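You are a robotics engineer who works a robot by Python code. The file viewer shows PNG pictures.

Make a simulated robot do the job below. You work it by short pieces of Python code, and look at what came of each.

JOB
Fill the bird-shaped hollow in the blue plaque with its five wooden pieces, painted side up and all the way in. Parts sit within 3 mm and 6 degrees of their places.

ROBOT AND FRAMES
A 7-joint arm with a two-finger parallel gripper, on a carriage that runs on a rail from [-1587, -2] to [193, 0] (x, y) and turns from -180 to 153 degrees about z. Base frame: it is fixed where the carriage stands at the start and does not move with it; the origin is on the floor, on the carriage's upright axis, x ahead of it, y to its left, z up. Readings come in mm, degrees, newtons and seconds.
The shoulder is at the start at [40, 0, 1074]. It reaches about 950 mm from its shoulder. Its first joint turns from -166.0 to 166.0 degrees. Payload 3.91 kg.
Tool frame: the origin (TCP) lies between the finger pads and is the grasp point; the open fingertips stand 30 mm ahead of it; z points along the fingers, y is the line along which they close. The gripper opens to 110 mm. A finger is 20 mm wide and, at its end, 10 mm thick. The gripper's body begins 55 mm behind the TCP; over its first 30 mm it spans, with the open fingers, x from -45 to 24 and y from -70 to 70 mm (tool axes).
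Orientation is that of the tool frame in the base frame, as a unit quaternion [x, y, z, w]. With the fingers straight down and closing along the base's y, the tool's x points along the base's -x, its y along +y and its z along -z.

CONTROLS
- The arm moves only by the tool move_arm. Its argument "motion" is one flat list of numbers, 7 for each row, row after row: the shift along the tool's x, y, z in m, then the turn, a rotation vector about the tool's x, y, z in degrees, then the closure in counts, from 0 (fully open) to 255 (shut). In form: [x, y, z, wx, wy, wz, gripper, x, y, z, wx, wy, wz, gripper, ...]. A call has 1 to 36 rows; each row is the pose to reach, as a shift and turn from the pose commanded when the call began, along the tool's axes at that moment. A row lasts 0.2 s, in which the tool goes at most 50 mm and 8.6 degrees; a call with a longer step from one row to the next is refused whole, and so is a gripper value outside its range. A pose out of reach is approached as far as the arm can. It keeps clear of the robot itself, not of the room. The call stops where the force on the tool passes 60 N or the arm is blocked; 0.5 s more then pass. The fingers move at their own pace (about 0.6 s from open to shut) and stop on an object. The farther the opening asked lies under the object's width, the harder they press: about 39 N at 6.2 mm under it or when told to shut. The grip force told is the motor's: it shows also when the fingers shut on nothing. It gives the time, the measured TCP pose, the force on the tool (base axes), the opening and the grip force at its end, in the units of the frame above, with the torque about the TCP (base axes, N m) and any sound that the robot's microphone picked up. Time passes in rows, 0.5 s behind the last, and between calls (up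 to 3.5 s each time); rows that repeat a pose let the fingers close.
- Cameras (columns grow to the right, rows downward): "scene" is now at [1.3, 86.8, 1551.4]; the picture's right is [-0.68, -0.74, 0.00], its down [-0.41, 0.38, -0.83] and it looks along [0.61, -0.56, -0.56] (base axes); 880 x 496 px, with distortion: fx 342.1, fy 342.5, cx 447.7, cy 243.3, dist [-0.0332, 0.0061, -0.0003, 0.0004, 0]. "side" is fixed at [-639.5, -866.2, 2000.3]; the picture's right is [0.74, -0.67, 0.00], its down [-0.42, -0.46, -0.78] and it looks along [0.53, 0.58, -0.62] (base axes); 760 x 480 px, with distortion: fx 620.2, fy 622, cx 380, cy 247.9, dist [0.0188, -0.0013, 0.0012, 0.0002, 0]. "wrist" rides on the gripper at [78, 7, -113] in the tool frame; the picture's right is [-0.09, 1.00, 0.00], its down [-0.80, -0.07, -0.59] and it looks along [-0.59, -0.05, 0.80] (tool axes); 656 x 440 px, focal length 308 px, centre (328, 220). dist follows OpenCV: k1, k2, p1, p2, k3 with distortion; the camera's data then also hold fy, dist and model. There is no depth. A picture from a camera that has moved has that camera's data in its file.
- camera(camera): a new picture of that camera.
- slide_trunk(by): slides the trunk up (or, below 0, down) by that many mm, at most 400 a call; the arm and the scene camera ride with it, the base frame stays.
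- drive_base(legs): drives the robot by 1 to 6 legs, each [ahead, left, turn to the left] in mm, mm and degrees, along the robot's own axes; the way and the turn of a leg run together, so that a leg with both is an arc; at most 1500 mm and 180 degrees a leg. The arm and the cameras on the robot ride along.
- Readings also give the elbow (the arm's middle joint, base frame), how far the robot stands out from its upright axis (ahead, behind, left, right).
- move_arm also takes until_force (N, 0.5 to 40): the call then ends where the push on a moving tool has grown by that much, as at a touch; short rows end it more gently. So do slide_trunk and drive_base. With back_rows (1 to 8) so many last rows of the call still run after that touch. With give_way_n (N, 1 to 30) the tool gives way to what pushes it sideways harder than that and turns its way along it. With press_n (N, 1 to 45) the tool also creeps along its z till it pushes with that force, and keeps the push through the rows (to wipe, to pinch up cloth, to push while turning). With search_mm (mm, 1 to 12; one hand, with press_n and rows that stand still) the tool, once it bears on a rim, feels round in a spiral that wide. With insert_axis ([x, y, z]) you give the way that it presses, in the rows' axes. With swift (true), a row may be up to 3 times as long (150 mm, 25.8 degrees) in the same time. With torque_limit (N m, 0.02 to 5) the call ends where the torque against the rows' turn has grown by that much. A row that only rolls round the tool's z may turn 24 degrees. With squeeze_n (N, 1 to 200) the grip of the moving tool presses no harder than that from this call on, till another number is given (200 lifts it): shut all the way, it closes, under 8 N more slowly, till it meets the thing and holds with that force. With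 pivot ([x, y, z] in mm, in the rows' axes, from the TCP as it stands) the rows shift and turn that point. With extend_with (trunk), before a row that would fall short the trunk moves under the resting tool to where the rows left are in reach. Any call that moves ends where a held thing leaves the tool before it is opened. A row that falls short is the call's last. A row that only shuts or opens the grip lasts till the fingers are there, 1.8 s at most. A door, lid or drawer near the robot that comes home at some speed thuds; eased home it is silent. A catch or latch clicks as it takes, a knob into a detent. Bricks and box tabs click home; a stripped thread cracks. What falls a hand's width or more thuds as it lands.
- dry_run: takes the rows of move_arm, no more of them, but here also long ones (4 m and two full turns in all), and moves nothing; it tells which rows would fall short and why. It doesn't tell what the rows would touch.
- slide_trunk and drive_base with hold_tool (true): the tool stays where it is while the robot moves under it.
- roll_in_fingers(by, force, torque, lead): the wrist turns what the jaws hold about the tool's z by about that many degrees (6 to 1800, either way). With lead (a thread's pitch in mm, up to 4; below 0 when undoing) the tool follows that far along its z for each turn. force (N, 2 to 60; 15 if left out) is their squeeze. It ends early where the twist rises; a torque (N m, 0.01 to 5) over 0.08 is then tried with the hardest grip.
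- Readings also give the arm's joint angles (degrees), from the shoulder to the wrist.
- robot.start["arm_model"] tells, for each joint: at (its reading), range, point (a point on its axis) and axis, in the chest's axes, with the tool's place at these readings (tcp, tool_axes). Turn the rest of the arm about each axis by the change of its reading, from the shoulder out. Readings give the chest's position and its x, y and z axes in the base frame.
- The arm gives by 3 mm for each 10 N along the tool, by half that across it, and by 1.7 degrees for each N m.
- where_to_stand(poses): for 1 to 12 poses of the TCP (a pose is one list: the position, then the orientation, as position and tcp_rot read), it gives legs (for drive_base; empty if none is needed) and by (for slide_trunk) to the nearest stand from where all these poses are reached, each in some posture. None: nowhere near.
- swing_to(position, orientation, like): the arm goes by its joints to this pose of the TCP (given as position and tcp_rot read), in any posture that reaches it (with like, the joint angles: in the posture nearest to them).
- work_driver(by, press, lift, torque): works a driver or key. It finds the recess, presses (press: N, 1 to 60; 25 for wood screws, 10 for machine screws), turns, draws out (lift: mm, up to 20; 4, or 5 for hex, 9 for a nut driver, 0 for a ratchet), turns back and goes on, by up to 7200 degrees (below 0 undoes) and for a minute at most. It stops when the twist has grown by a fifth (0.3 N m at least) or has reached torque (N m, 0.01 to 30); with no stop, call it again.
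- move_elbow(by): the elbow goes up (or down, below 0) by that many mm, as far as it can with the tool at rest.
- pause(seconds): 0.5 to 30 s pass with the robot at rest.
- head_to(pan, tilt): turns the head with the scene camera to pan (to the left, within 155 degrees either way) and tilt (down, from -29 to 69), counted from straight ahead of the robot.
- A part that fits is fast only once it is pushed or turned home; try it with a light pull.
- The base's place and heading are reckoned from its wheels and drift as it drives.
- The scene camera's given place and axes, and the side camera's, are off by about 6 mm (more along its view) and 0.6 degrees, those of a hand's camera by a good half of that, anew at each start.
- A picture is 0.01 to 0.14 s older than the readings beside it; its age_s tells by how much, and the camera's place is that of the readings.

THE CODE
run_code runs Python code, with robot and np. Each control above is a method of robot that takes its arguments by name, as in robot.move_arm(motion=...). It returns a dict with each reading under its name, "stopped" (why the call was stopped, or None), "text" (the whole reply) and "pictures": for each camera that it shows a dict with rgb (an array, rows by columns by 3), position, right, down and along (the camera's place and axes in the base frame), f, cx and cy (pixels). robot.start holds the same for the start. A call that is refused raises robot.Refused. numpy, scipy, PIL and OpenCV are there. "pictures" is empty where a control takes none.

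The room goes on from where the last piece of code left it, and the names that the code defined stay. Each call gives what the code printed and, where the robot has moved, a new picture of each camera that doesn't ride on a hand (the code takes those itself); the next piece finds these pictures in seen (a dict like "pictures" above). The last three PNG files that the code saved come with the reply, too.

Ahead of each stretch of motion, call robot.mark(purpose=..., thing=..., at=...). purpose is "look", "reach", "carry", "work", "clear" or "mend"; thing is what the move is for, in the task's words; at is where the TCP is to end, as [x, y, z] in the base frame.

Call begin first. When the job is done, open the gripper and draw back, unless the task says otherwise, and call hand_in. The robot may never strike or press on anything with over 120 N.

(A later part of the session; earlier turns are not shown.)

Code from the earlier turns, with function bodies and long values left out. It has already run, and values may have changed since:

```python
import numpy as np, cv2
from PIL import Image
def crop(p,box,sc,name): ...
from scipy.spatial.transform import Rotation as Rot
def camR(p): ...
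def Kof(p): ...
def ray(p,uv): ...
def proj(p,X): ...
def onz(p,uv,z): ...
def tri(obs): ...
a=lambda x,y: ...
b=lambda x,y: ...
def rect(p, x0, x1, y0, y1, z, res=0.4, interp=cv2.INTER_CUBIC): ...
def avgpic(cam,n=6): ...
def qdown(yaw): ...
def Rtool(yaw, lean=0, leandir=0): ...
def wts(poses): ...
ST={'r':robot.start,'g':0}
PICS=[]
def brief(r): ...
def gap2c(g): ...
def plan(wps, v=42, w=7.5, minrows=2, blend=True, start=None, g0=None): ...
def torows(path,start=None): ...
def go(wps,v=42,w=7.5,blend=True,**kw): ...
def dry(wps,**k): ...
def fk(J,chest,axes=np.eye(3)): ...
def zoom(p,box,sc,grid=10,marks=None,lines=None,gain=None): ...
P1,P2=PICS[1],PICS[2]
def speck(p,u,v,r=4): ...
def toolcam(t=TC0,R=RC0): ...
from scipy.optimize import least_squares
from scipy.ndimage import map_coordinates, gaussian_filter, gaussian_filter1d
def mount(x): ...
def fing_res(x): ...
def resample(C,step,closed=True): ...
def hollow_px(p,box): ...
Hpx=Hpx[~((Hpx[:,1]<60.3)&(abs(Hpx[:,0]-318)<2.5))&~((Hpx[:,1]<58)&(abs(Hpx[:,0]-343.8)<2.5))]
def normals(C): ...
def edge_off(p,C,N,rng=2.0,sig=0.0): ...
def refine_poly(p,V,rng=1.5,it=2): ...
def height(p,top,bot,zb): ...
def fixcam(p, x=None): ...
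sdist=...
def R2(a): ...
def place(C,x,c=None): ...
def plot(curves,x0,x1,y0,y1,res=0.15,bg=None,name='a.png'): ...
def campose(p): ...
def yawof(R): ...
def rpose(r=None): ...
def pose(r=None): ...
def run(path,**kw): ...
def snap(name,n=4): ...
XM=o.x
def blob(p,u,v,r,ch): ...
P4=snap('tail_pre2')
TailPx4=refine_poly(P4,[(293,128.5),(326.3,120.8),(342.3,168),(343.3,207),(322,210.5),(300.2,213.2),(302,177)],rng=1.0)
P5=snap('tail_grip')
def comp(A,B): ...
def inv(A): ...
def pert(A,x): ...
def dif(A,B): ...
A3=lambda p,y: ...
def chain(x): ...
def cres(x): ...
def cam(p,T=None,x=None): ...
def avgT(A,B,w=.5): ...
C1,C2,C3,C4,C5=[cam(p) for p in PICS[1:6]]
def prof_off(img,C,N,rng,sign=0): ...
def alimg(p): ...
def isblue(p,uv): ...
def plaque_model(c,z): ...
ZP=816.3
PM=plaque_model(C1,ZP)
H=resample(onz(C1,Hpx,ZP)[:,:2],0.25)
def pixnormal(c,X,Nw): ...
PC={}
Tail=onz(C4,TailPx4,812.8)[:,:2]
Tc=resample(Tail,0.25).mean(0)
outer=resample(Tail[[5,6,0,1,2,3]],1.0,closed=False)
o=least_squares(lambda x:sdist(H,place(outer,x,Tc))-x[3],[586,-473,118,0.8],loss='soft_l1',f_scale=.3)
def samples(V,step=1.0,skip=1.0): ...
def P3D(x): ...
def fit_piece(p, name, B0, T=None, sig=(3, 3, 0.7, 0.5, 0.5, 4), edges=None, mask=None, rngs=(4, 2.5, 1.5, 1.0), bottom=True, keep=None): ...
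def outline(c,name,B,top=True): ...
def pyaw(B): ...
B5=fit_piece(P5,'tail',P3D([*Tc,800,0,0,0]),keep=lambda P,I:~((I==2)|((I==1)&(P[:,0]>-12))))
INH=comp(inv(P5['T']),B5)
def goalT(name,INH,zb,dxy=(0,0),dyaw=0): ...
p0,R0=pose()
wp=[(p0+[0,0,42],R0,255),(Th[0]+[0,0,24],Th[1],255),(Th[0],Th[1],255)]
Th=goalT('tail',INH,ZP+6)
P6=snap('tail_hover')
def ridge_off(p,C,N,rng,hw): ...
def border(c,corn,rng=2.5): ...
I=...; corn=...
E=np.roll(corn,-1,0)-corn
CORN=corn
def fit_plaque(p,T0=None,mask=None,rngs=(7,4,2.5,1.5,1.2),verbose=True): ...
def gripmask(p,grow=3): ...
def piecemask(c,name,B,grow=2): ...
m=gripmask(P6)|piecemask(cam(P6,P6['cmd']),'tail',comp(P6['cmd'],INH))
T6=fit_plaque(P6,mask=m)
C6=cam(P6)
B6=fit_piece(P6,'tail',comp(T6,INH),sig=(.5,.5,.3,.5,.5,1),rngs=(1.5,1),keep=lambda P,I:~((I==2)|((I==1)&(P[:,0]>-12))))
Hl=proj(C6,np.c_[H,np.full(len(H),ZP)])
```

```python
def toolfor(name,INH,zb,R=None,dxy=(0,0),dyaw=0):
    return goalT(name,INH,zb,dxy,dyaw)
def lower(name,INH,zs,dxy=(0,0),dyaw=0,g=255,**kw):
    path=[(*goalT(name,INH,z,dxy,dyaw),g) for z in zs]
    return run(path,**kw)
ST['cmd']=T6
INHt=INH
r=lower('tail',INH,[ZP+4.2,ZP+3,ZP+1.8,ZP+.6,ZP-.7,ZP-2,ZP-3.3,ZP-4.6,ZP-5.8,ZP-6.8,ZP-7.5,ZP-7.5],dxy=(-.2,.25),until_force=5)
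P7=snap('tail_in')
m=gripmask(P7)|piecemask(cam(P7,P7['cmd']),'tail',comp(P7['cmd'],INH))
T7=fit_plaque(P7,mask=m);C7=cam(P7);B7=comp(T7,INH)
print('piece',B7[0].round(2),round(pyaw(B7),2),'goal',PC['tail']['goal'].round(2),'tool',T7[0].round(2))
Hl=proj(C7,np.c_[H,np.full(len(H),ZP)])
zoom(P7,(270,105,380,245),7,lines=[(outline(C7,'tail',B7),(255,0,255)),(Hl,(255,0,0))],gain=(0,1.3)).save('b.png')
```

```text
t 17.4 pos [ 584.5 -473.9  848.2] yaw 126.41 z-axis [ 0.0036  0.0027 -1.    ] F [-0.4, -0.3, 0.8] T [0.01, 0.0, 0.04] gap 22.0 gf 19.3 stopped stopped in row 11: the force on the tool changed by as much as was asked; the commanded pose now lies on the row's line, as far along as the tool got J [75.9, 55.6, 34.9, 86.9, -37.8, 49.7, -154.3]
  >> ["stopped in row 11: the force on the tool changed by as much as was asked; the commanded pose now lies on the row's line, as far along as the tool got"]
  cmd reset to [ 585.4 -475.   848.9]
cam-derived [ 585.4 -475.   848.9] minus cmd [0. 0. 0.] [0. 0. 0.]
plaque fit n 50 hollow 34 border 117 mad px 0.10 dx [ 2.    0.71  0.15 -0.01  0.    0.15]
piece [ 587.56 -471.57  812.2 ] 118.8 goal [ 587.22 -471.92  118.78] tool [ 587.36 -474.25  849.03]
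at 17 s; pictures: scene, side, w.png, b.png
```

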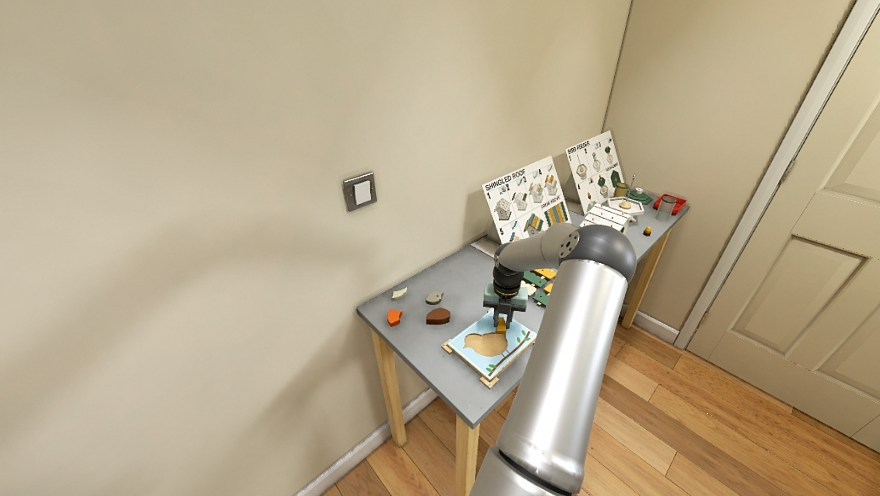

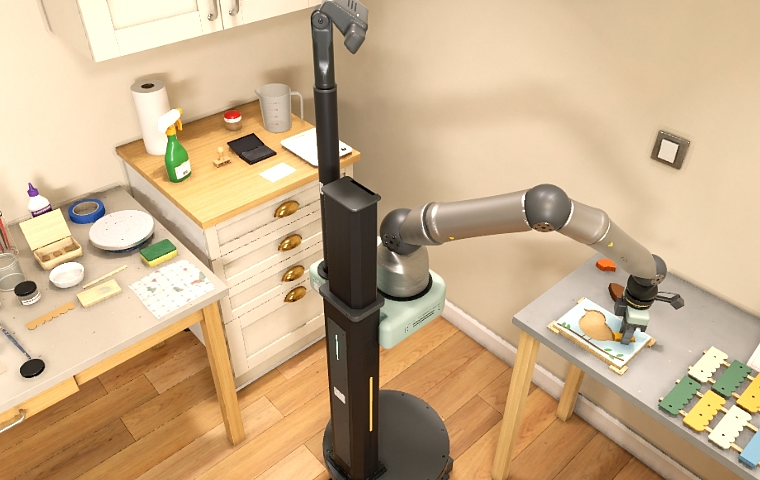

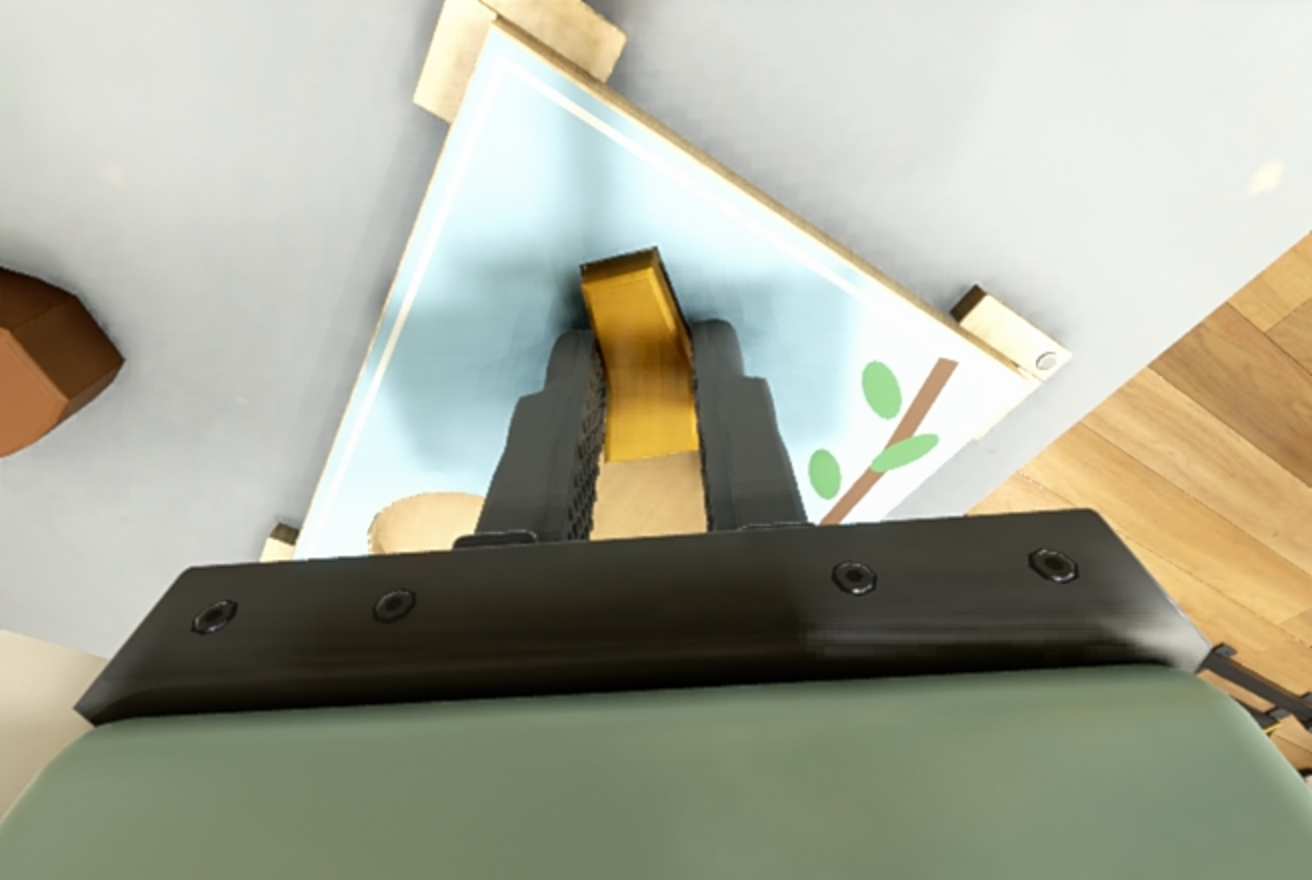

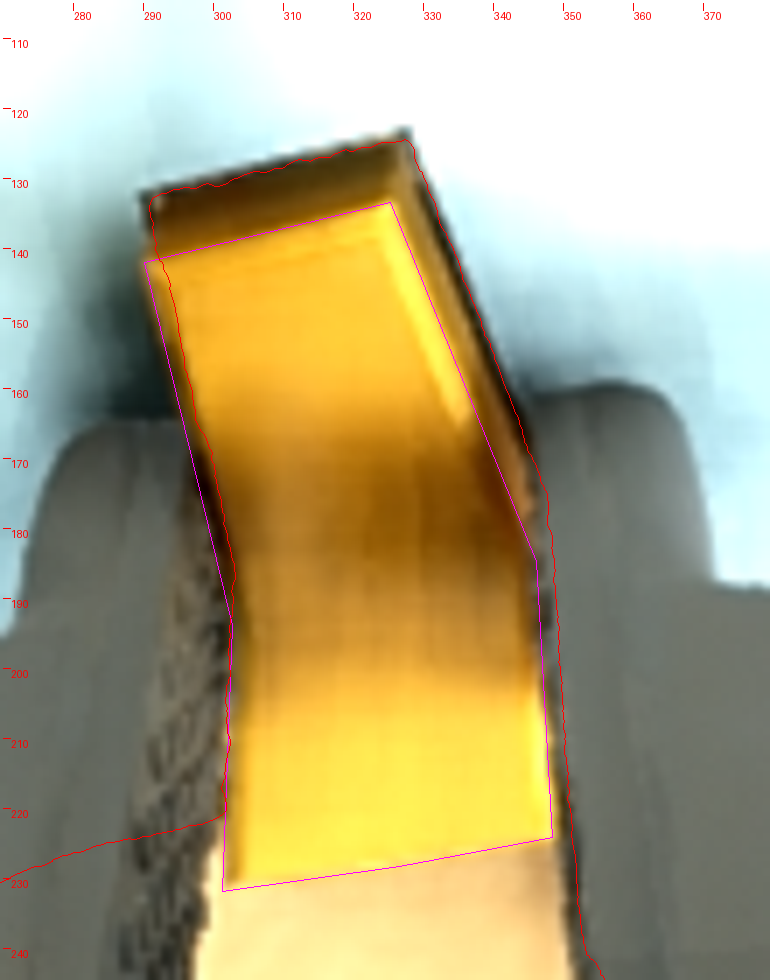

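```python
HeadPx=refine_poly(P4,[(23.3,221.2),(43.5,217),(46.5,207.8),(56.5,200.7),(71.5,198.4),(88.5,201.2),(105,208),(120,218.3),(131.5,229.5),(138.8,240),(114.5,252.3),(103,255.3),(91,256),(77,254),(62.5,250),(48.5,233)],rng=0.8,it=1)
WingPx=refine_poly(P4,[(56.3,51.6),(84,60.3),(111.5,73.3),(137,89.5),(162,111),(207.8,151.2),(184,170),(162,172.8),(138,171.8),(112,166),(87.5,156.8),(70,141.5),(54,124.5),(41.5,105),(32.3,83.3)],rng=0.8,it=1)
print('head h',height(C4,(138.8,240),(147.6,228),800),height(C4,(71.5,198.4),(86,187.7),800))
print('wing h',height(C4,(56.3,51.6),(89,44.6),800),height(C4,(207.8,151.2),(219.3,135.7),800))
hh=13.0
Head=onz(C4,HeadPx,800+hh)[:,:2];Hc=resample(Head,.25).mean(0);PC['head']=dict(V=Head-Hc,h=hh,at=Hc)
Wing=onz(C4,WingPx,821)[:,:2];Wc=resample(Wing,.25).mean(0);PC['wing']=dict(V=Wing-Wc,h=21.,at=Wc)
outer=resample(Head[[14,15,0,1,2,3,4,5,6,7,8,9]],1.0,closed=False)
o=least_squares(lambda x:sdist(H,place(outer,x,Hc))-x[3],[607,-377,-175,0.8],loss='soft_l1',f_scale=.3);print(o.x.round(2),o.fun.round(1));PC['head']['goal']=o.x[:3].copy()
def at_goal(n,g=None): return place(PC[n]['V'],PC[n]['goal'] if g is None else g,np.zeros(2))
print(Wing.round(1),Head.round(1))
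zoom(P4,(18,180,158,265),9,lines=[(np.vstack([HeadPx,HeadPx[:1]]),(255,0,255))]).save('b.png')
plot([(H,'blue'),(at_goal('tail'),'red'),(at_goal('head'),'green'),(at_goal('wing',[575,-425,200]),'brown')],515,640,-520,-335)
```

```text
head h (np.float64(12.192847107323708), array([-0.16828645, -0.12711665])) (np.float64(12.727623224920489), array([0.5611238 , 0.68688106]))
wing h (np.float64(21.293353968143784), array([0.07181258, 0.32009337])) (np.float64(20.21312062290854), array([0.00296005, 0.00219529]))
[ 606.5  -374.13 -173.38    0.81] [-0.3 -0.5 -0.6 -0.5 -0.4 -0.5 -0.4 -0.2 -0.1 -0.3 -0.2  0.   0.2  0.3
  0.5  0.7  0.4  0.3  0.2  0.2  0.   0.1 -0.  -0.   0.  -0.2 -0.3 -0.4
 -0.5 -0.3 -0.1 -0.  -0.  -0.1 -0.  -0.  -0.   0.  -0.  -0.2  0.1  0.
 -0.   0.   0.2  0.3  0.3  0.4  0.4  0.1  0.1  0.2  0.1  0.1 -0.   0.
  0.3  0.2  0.1  0.3  0.3  0.1  0.1 -0.2 -0.4 -0.4  0.   0.1  0.1 -0.
  0.   0.2  0.2  0.1  0.  -0.1 -0.1 -0.2 -0.1 -0.1 -0.4 -0.3 -0.   0.2
 -0.1 -0.1 -0.   0.1 -0.1 -0.1 -0.2 -0.   0.1 -0.1 -0.   0.  -0.  -0.1
 -0.1 -0.1 -0.1 -0.1 -0.2  0.1  0.2  0.2  0.2 -0.   0.1  0.3  0.1  0.
  0.1  0.2  0.1  0.1]
[[ 708.1 -387.8]
 [ 710.9 -377.4]
 [ 715.  -368.1]
 [ 720.6 -359.7]
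 [ 728.5 -351.2]
 [ 747.5 -333.3]
 [ 758.8 -347. ]
 [ 761.2 -358.6]
 [ 761.3 -370.2]
 [ 759.  -382.3]
 [ 754.6 -393. ]
 [ 747.2 -398.4]
 [ 739.3 -402. ]
 [ 730.4 -403.7]
 [ 721.2 -403.4]] [[ 805.2 -454.4]
 [ 800.6 -440. ]
 [ 793.2 -434.9]
 [ 788.1 -426.8]
 [ 786.  -417.8]
 [ 787.2 -408.9]
 [ 791.5 -401.2]
 [ 798.3 -394.9]
 [ 806.9 -390.7]
 [ 814.6 -389.1]
 [ 826.1 -407.6]
 [ 829.3 -415.4]
 [ 830.8 -423.5]
 [ 829.7 -429.9]
 [ 827.7 -440.8]
 [ 812.9 -442.6]]
at 17 s; pictures: b.png, a.png
```

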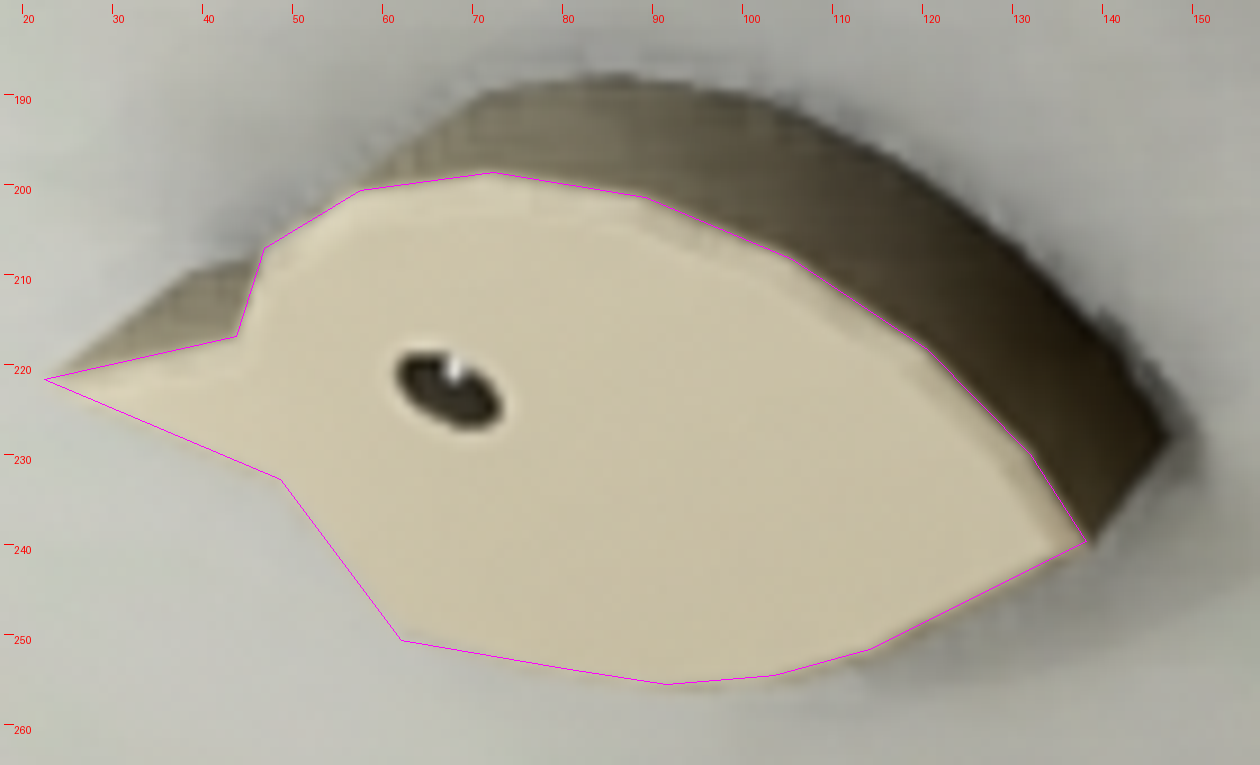

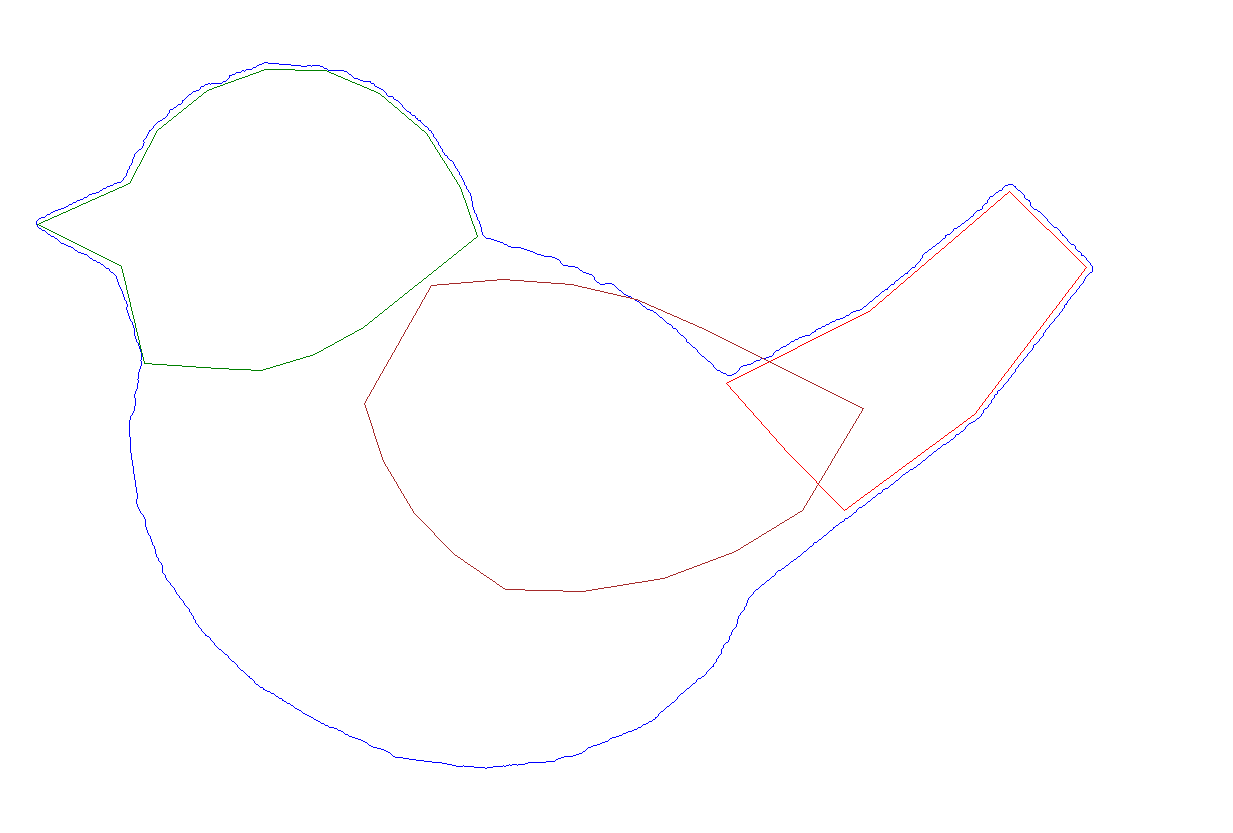

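```python
ST['cmd']=avgT(campose(P7),rpose(),0.3)
p0,R0=pose()
def grasp_geom(V,psi,ctr,half=10):
    # pad contact for a pad centred at ctr (along the pad), yaw psi: returns centre, width
    u=np.array([np.cos(np.radians(psi)),np.sin(np.radians(psi))]);v=np.array([-u[1],u[0]]);C=resample(V,0.2)
    uc=np.array(ctr)@u;k=abs(C@u-uc)<=half;vv=C[k]@v;uu=C[k]@u-uc
    hi,lo=vv.max(),vv.min()
    return uc*u+(hi+lo)/2*v,hi-lo,(uu[vv>hi-.3].min().round(1),uu[vv>hi-.3].max().round(1)),(uu[vv<lo+.3].min().round(1),uu[vv<lo+.3].max().round(1))
for psi in (110,116,122,128,134): print(psi,grasp_geom(Head,psi,Hc+np.array([-.5,.85])*1.5))
gc=grasp_geom(Head,122,Hc+np.array([-.5,.85])*1.5)[0]
wp=[(p0+[0,0,30],R0,gap2c(38)),((*(gc+[-25,-5]),880),Rtool(122),gap2c(60)),((*gc,858),Rtool(122),gap2c(60))]
print(dry(wp+[((*gc,836),Rtool(122),gap2c(60))]))
```

```text
110 (array([ 808.24430723, -419.79872337]), np.float64(42.589135229272415), (np.float64(-1.1), np.float64(2.9)), (np.float64(-4.6), np.float64(4.4)))
116 (array([ 808.34962129, -419.72938429]), np.float64(42.54739380593662), (np.float64(-0.3), np.float64(3.9)), (np.float64(-1.5), np.float64(5.9)))
122 (array([ 808.58585588, -419.54740975]), np.float64(42.38767804048297), (np.float64(-5.5), np.float64(5.4)), (np.float64(-0.7), np.float64(9.9)))
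128 (array([ 808.86068793, -419.25654736]), np.float64(43.93332475643331), (np.float64(-3.5), np.float64(0.2)), (np.float64(7.1), np.float64(9.9)))
134 (array([ 809.24788833, -418.7421889 ]), np.float64(45.49922784971346), (np.float64(-1.9), np.float64(1.0)), (np.float64(8.5), np.float64(9.8)))
every row is in reach
at 17 s; pictures: scene, side
```

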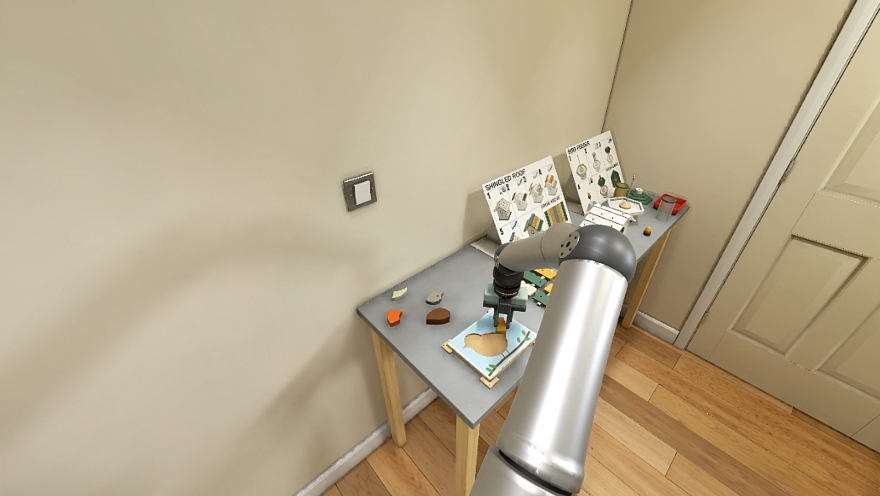

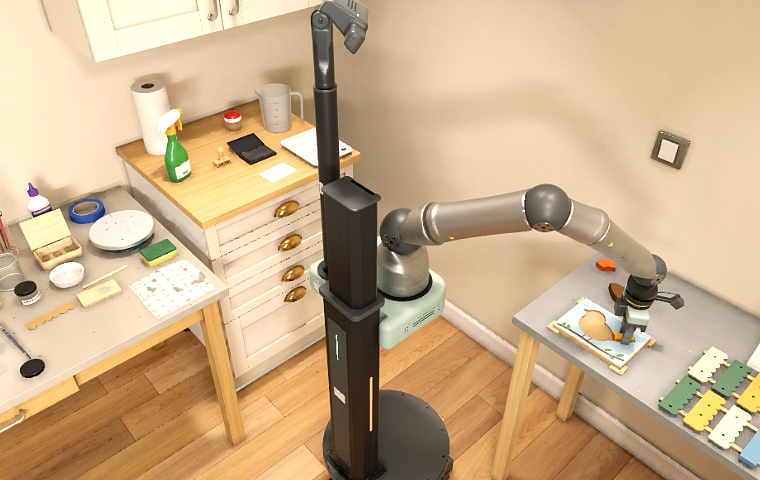

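```python
def release(gap,up,thing,side=(0,0)):
    p0,R0=pose();g=gap2c(gap);end=p0+[side[0],side[1],up]
    robot.mark(purpose='clear',thing=thing,at=[float(x) for x in end])
    return run([(p0,R0,g),(p0+[0,0,up*.15],R0,g),(p0+[0,0,up*.55],R0,g),(end,R0,g)])
release(36,32,'yellow tail piece')
P8=snap('tail_done')
g=PC['tail']['goal'];Bg=P3D([g[0],g[1],811.3,0,0,g[2]])
m=gripmask(P8)|piecemask(cam(P8,P8['cmd']),'tail',Bg,5)
T8=fit_plaque(P8,mask=m);C8=cam(P8)
B8=fit_piece(P8,'tail',Bg,sig=(2,2,2,1,1,2),rngs=(2,1.2),bottom=False,mask=gripmask(P8))
print(B8[0].round(2),pyaw(B8),g)
Hl=proj(C8,np.c_[H,np.full(len(H),ZP)])
zoom(P8,(265,90,385,235),7,lines=[(outline(C8,'tail',B8),(255,0,255)),(Hl,(255,0,0))]).save('b.png')
```

```text
t 19.2 pos [ 585.2 -473.8  881.2] yaw 126.41 z-axis [ 0.0036  0.0027 -1.    ] F [-0.3, 0.2, 0.3] T [0.01, -0.01, -0.04] gap 36.1 gf 0.2 stopped None J [76.8, 52.7, 36.4, 87.0, -36.1, 52.5, -155.3]
cam-derived [ 585.3 -473.9  880.9] minus cmd [0.2 0.7 0.2] [0.13 0.06 0.08]
plaque fit n 111 hollow 105 border 127 mad px 0.10 dx [ 2.72  0.3   0.48 -0.04  0.04  0.1 ]
tail fit n 192 mad px 0.14 dx [ 0.1   0.21  0.72 -0.33  0.66  0.04]
[ 587.32 -471.71  812.02] 118.81837317182007 [ 587.21984311 -471.92349166  118.77675075]
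at 19 s; pictures: scene, side, w.png, b.png
```

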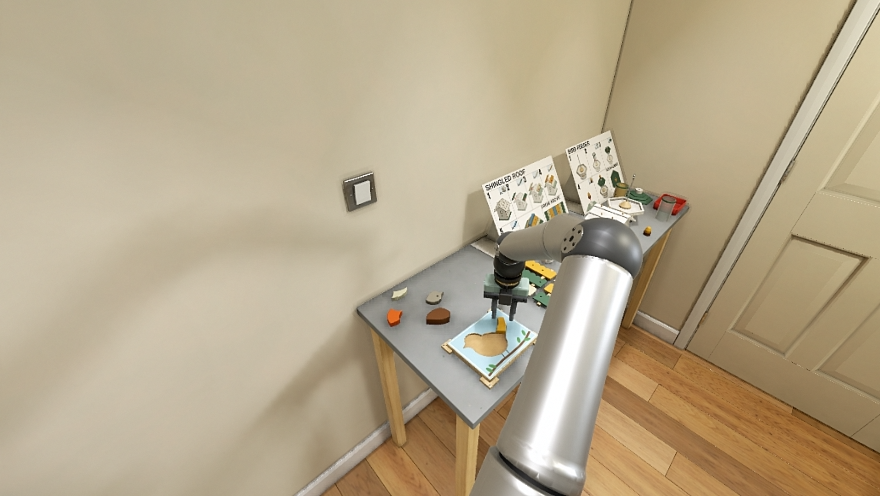

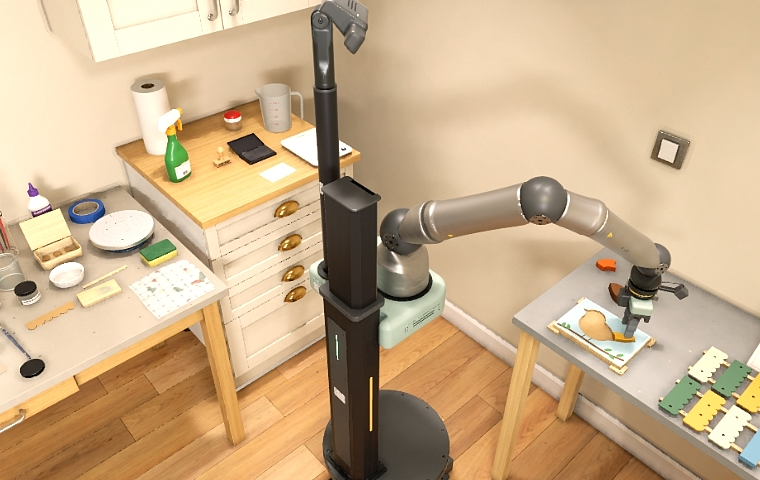

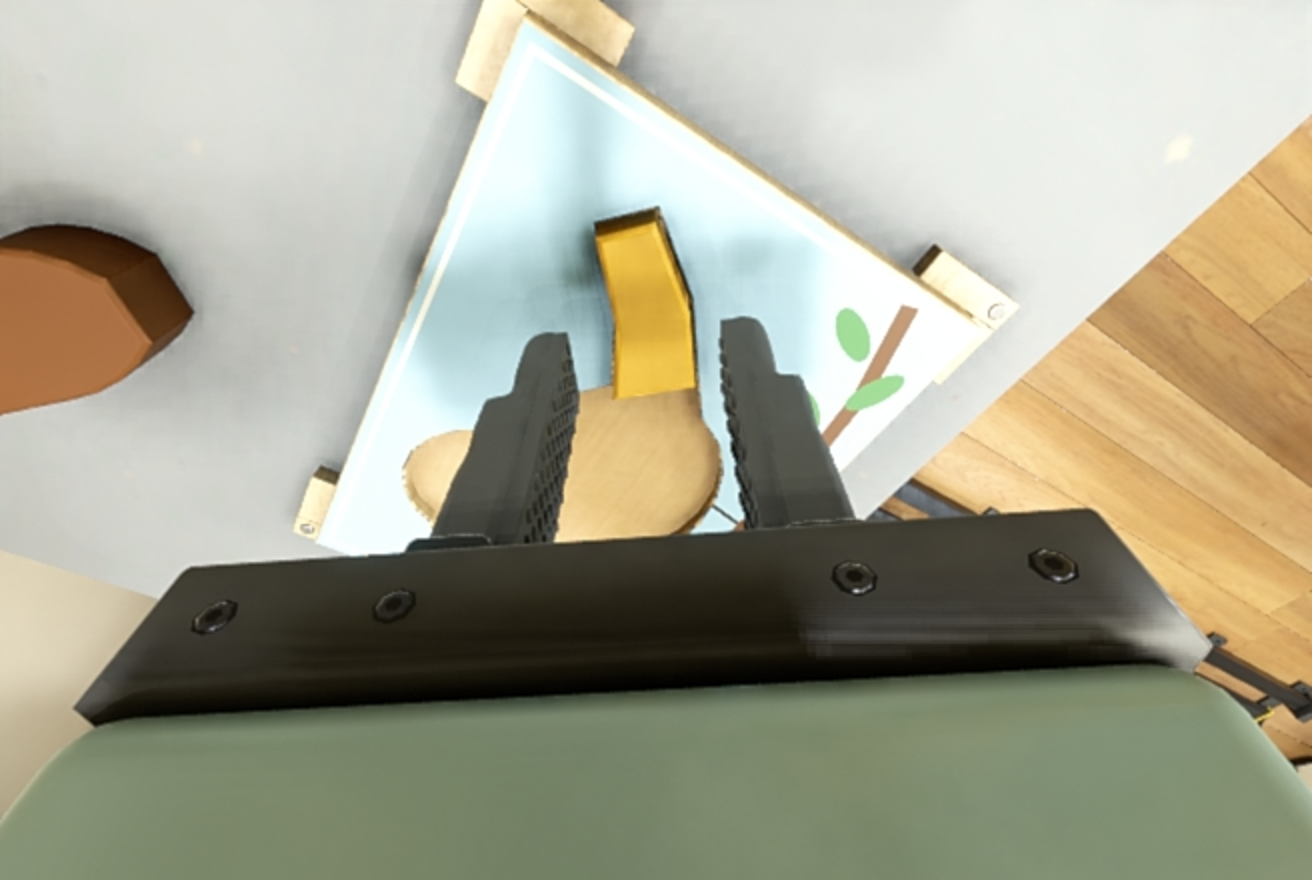

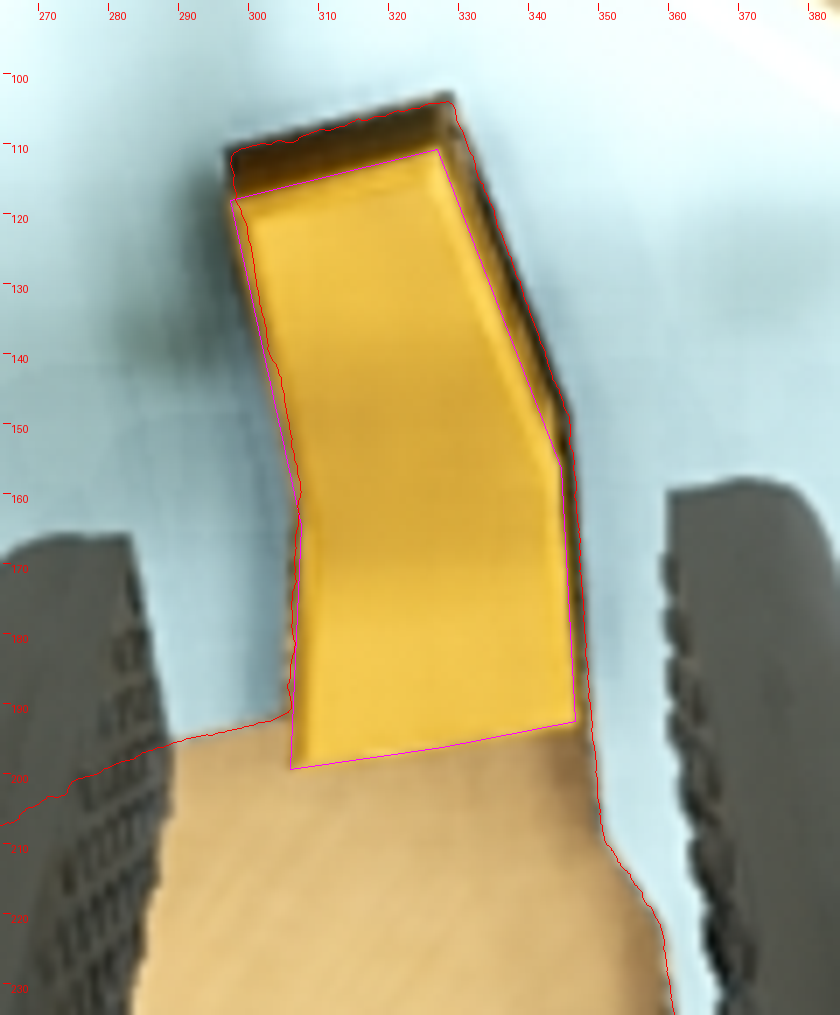

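```python
robot.mark(purpose='reach',thing='grey head piece',at=[float(gc[0]),float(gc[1]),836])
go([((*(gc+[-30,-6]),878),Rtool(121),gap2c(60)),((*gc,858),Rtool(121),gap2c(60))])
P9=snap('head_pre');P9['T']=avgT(P9['cmd'],campose(P9));C9=cam(P9)
zoom(P9,(250,105,410,245),7).save('a.png')
Image.fromarray(rect(C9,690,950,-480,-220,813,0.27)).save('b.png')
```

```text
t 21.8 pos [ 809.7 -416.7  856. ] yaw 121.33 z-axis [-4.5e-03  2.0e-04 -1.0e+00] F [0.0, -0.4, 0.2] T [-0.02, 0.04, 0.02] gap 59.8 gf 0.1 stopped None J [47.7, 72.2, 33.3, 45.8, -34.0, 69.3, -144.3]
cam-derived [ 810.  -416.4  857.4] minus cmd [ 1.4  3.1 -0.6] [0.14 0.21 0.35]
at 22 s; pictures: scene, side, w.png, a.png, b.png
```

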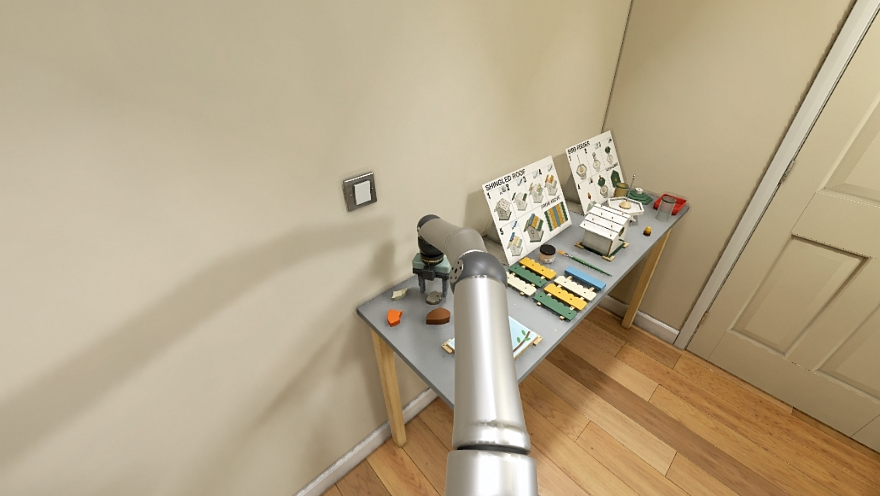

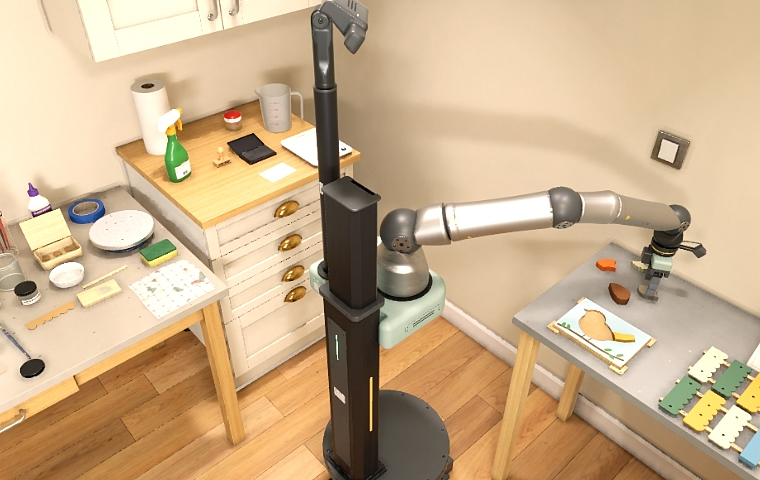

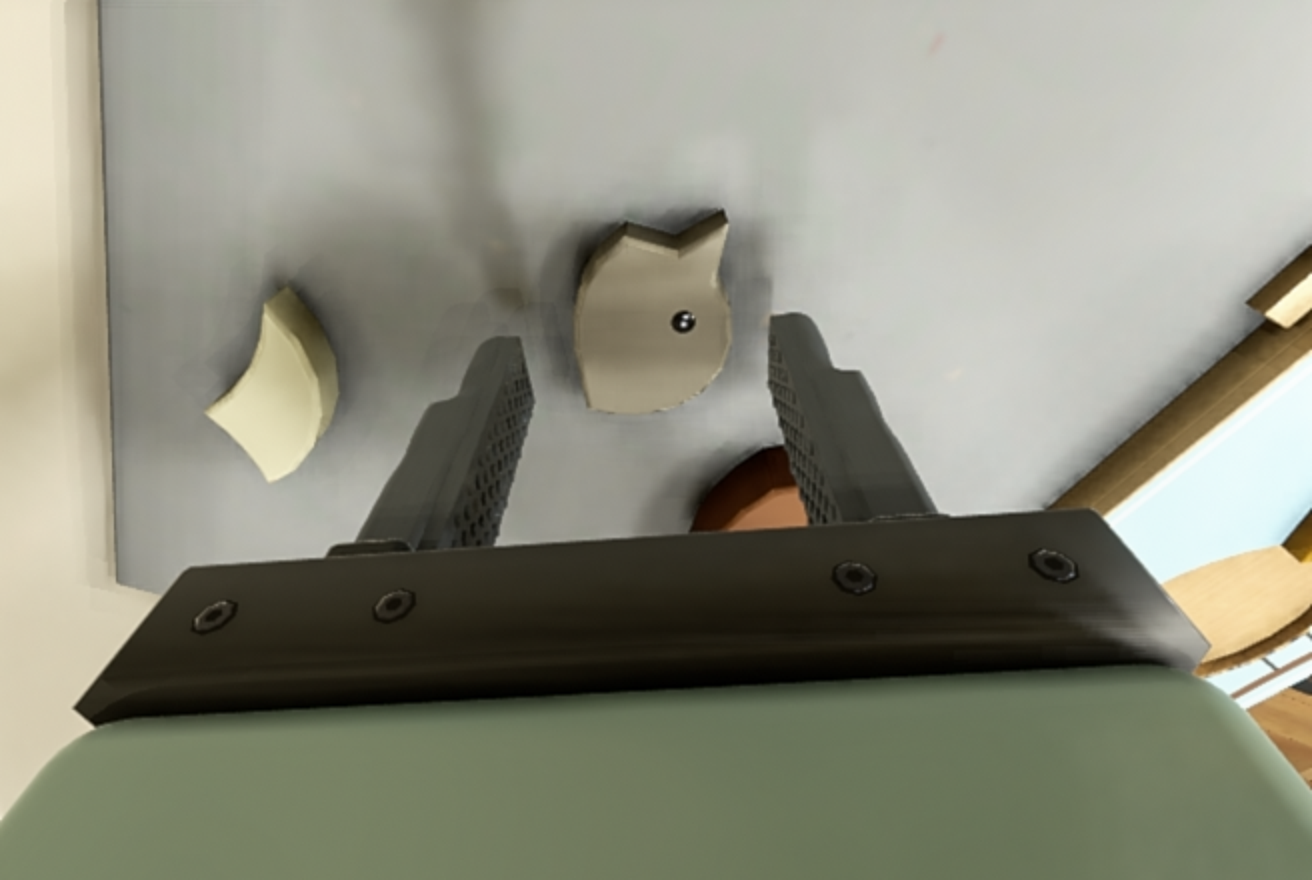

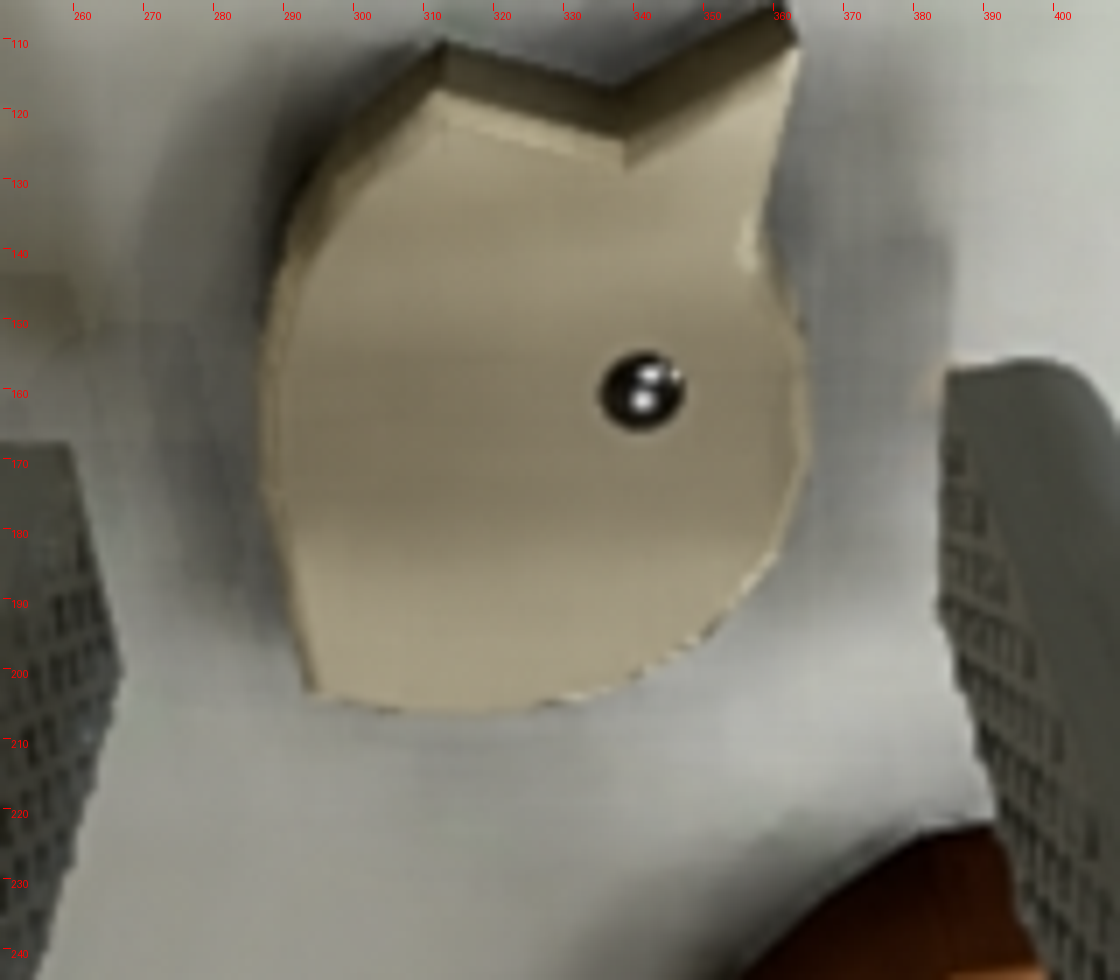

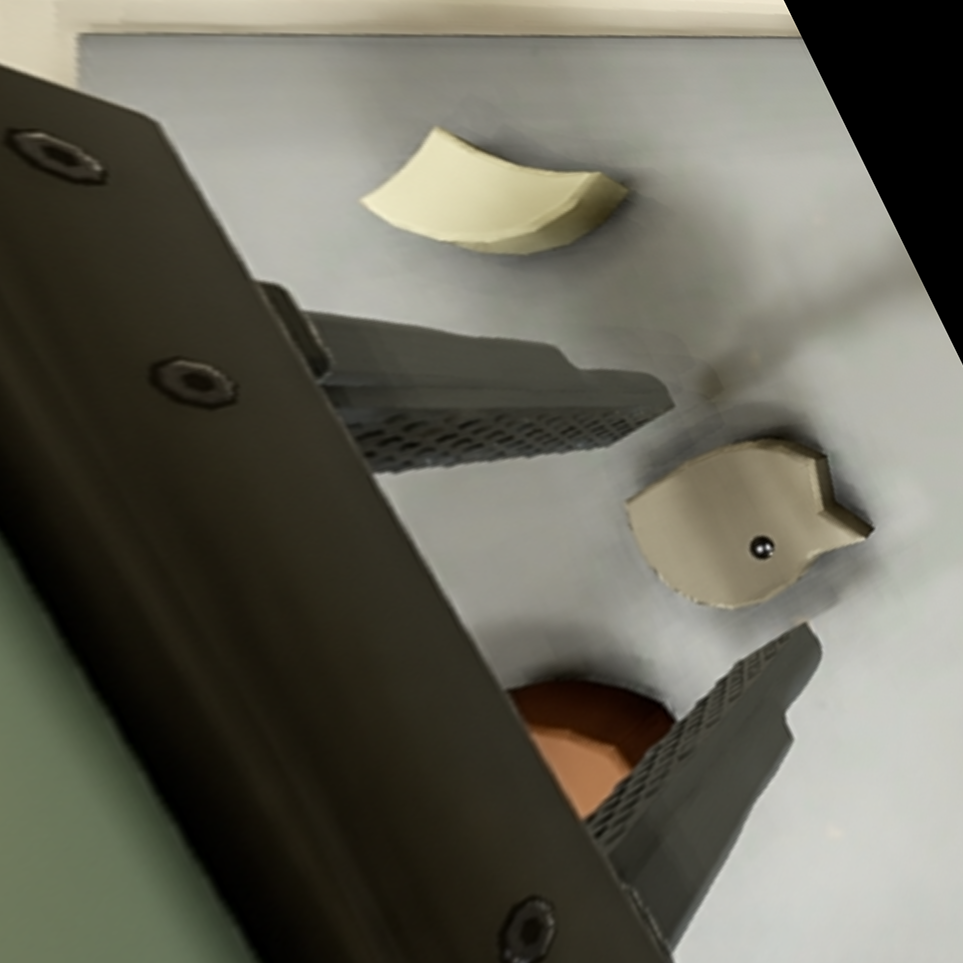

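```python
def refine_model(name,views,sigV=0.8,rngs=(1.5,1.0,0.8),sigpose=(3,3,.7,.3,.3,3),fit_h=True):
    # views: list of (cam, B0, mask); refines the outline and the poses together
    V0=PC[name]['V'].copy();n=len(V0);h0=PC[name]['h'];x=np.zeros(2*n+1+6*len(views))
    def unpack(x): return V0+x[:2*n].reshape(n,2),h0+x[2*n],[pert(v[1],x[2*n+1+6*k:2*n+7+6*k]) for k,v in enumerate(views)]
    for rng in rngs:
        V,h,Bs=unpack(x);P,N,I=samples(V,0.6,0.9);f=np.linalg.norm(P-V[I],axis=1)/np.linalg.norm(V[(I+1)%n]-V[I],axis=1);obs=[]
        for (c,_,mask),B in zip(views,Bs):
            Nw=B[1].apply(np.c_[N,0*f])
            for top in (1,0):
                X=B[0]+B[1].apply(np.c_[P,0*f+h*top]);uv,nn=pixnormal(c,X,Nw[:,:2]);v=c['position']-X;fac=(Nw*v).sum(1)/np.linalg.norm(v,axis=1)
                ok=(uv[:,0]>3)&(uv[:,0]<652)&(uv[:,1]>3)&(uv[:,1]<286-uv[:,0]*0.066)
                ok&=((fac>0.13)|(fac<0.0)) if top else (fac>0.15)
                if mask is not None: ok&=mask[np.clip(uv[:,1].round().astype(int),0,439),np.clip(uv[:,0].round().astype(int),0,655)]==0
                i=np.where(ok)[0]
                if len(i)==0: obs.append(None);continue
                off,g=prof_off(c['f32'],uv[i],nn[i],rng);k=g>7;i=i[k];obs.append((c,top,i,uv[i]+off[k,None]*nn[i],nn[i],np.clip(g[k]/25,.3,1)))
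        def fun(x):
            V,h,Bs=unpack(x);Pp=V[I]*(1-f[:,None])+V[(I+1)%n]*f[:,None];R_=[]
            for j,o_ in enumerate(obs):
                if o_ is None or len(o_[2])==0: continue
                c,top,i,e,nn,w=o_;B=Bs[j//2];R_.append(((proj(c,B[0]+B[1].apply(np.c_[Pp[i],np.full(len(i),h*top)]))-e)*nn).sum(1)*w)
            return np.r_[np.concatenate(R_),x[:2*n]/sigV*.5,x[2*n]/(1. if fit_h else .01),x[2*n+1:]/np.tile(sigpose,len(views))]
        o=least_squares(fun,x,loss='soft_l1',f_scale=.4);x=o.x
    V,h,Bs=unpack(x);PC[name]['V']=V;PC[name]['h']=h;print(name,'h %.2f'%h,'mad',np.median(abs(o.fun)).round(2),[ (B[0].round(1).tolist(),round(pyaw(B),1)) for B in Bs]);return Bs
def show(c,name,B,box,sc,extra=[],**k): return zoom(c,box,sc,lines=[(outline(c,name,B),(255,0,255)),(outline(c,name,B,False),(0,90,255))]+extra,**k)
B9=fit_piece(P9,'head',P3D([*Hc,800,0,0,0]),rngs=(7,4,2.5,1.5))
Bs=refine_model('head',[(C9,B9,None),(C4,P3D([*Hc,800,0,0,0]),None)],rngs=(2,1.2,0.8))
B9=Bs[0]
show(C9,'head',B9,(270,95,380,215),8).save('a.png');show(C4,'head',Bs[1],(18,180,158,265),8).save('b.png')
def fit_goal(name,idx,x0,C=None):
    outer=resample(PC[name]['V'][idx],1.0,closed=False);C=H if C is None else C
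    o=least_squares(lambda x:sdist(C,place(outer,x,np.zeros(2)))-x[3],[*x0,0.8],loss='soft_l1',f_scale=.3);print(o.x.round(2),'spread',o.fun.std().round(2),o.fun.min().round(2));return o.x[:3]
PC['head']['goal']=fit_goal('head',[14,15,0,1,2,3,4,5,6,7,8,9],PC['head']['goal'])
zoom(P9,(92,135,182,250),8).save('c.png')
```

```text
head fit n 244 mad px 0.40 dx [-0.29  0.21  0.23 -1.91  0.07 -0.09]
head h 12.22 mad 0.1 [([808.4, -420.6, 800.2], np.float64(0.2)), ([809.3, -421.7, 800.1], np.float64(0.1))]
[ 606.41 -374.18 -173.29    0.8 ] spread 0.2 -0.6
at 22 s; pictures: a.png, b.png, c.png
```

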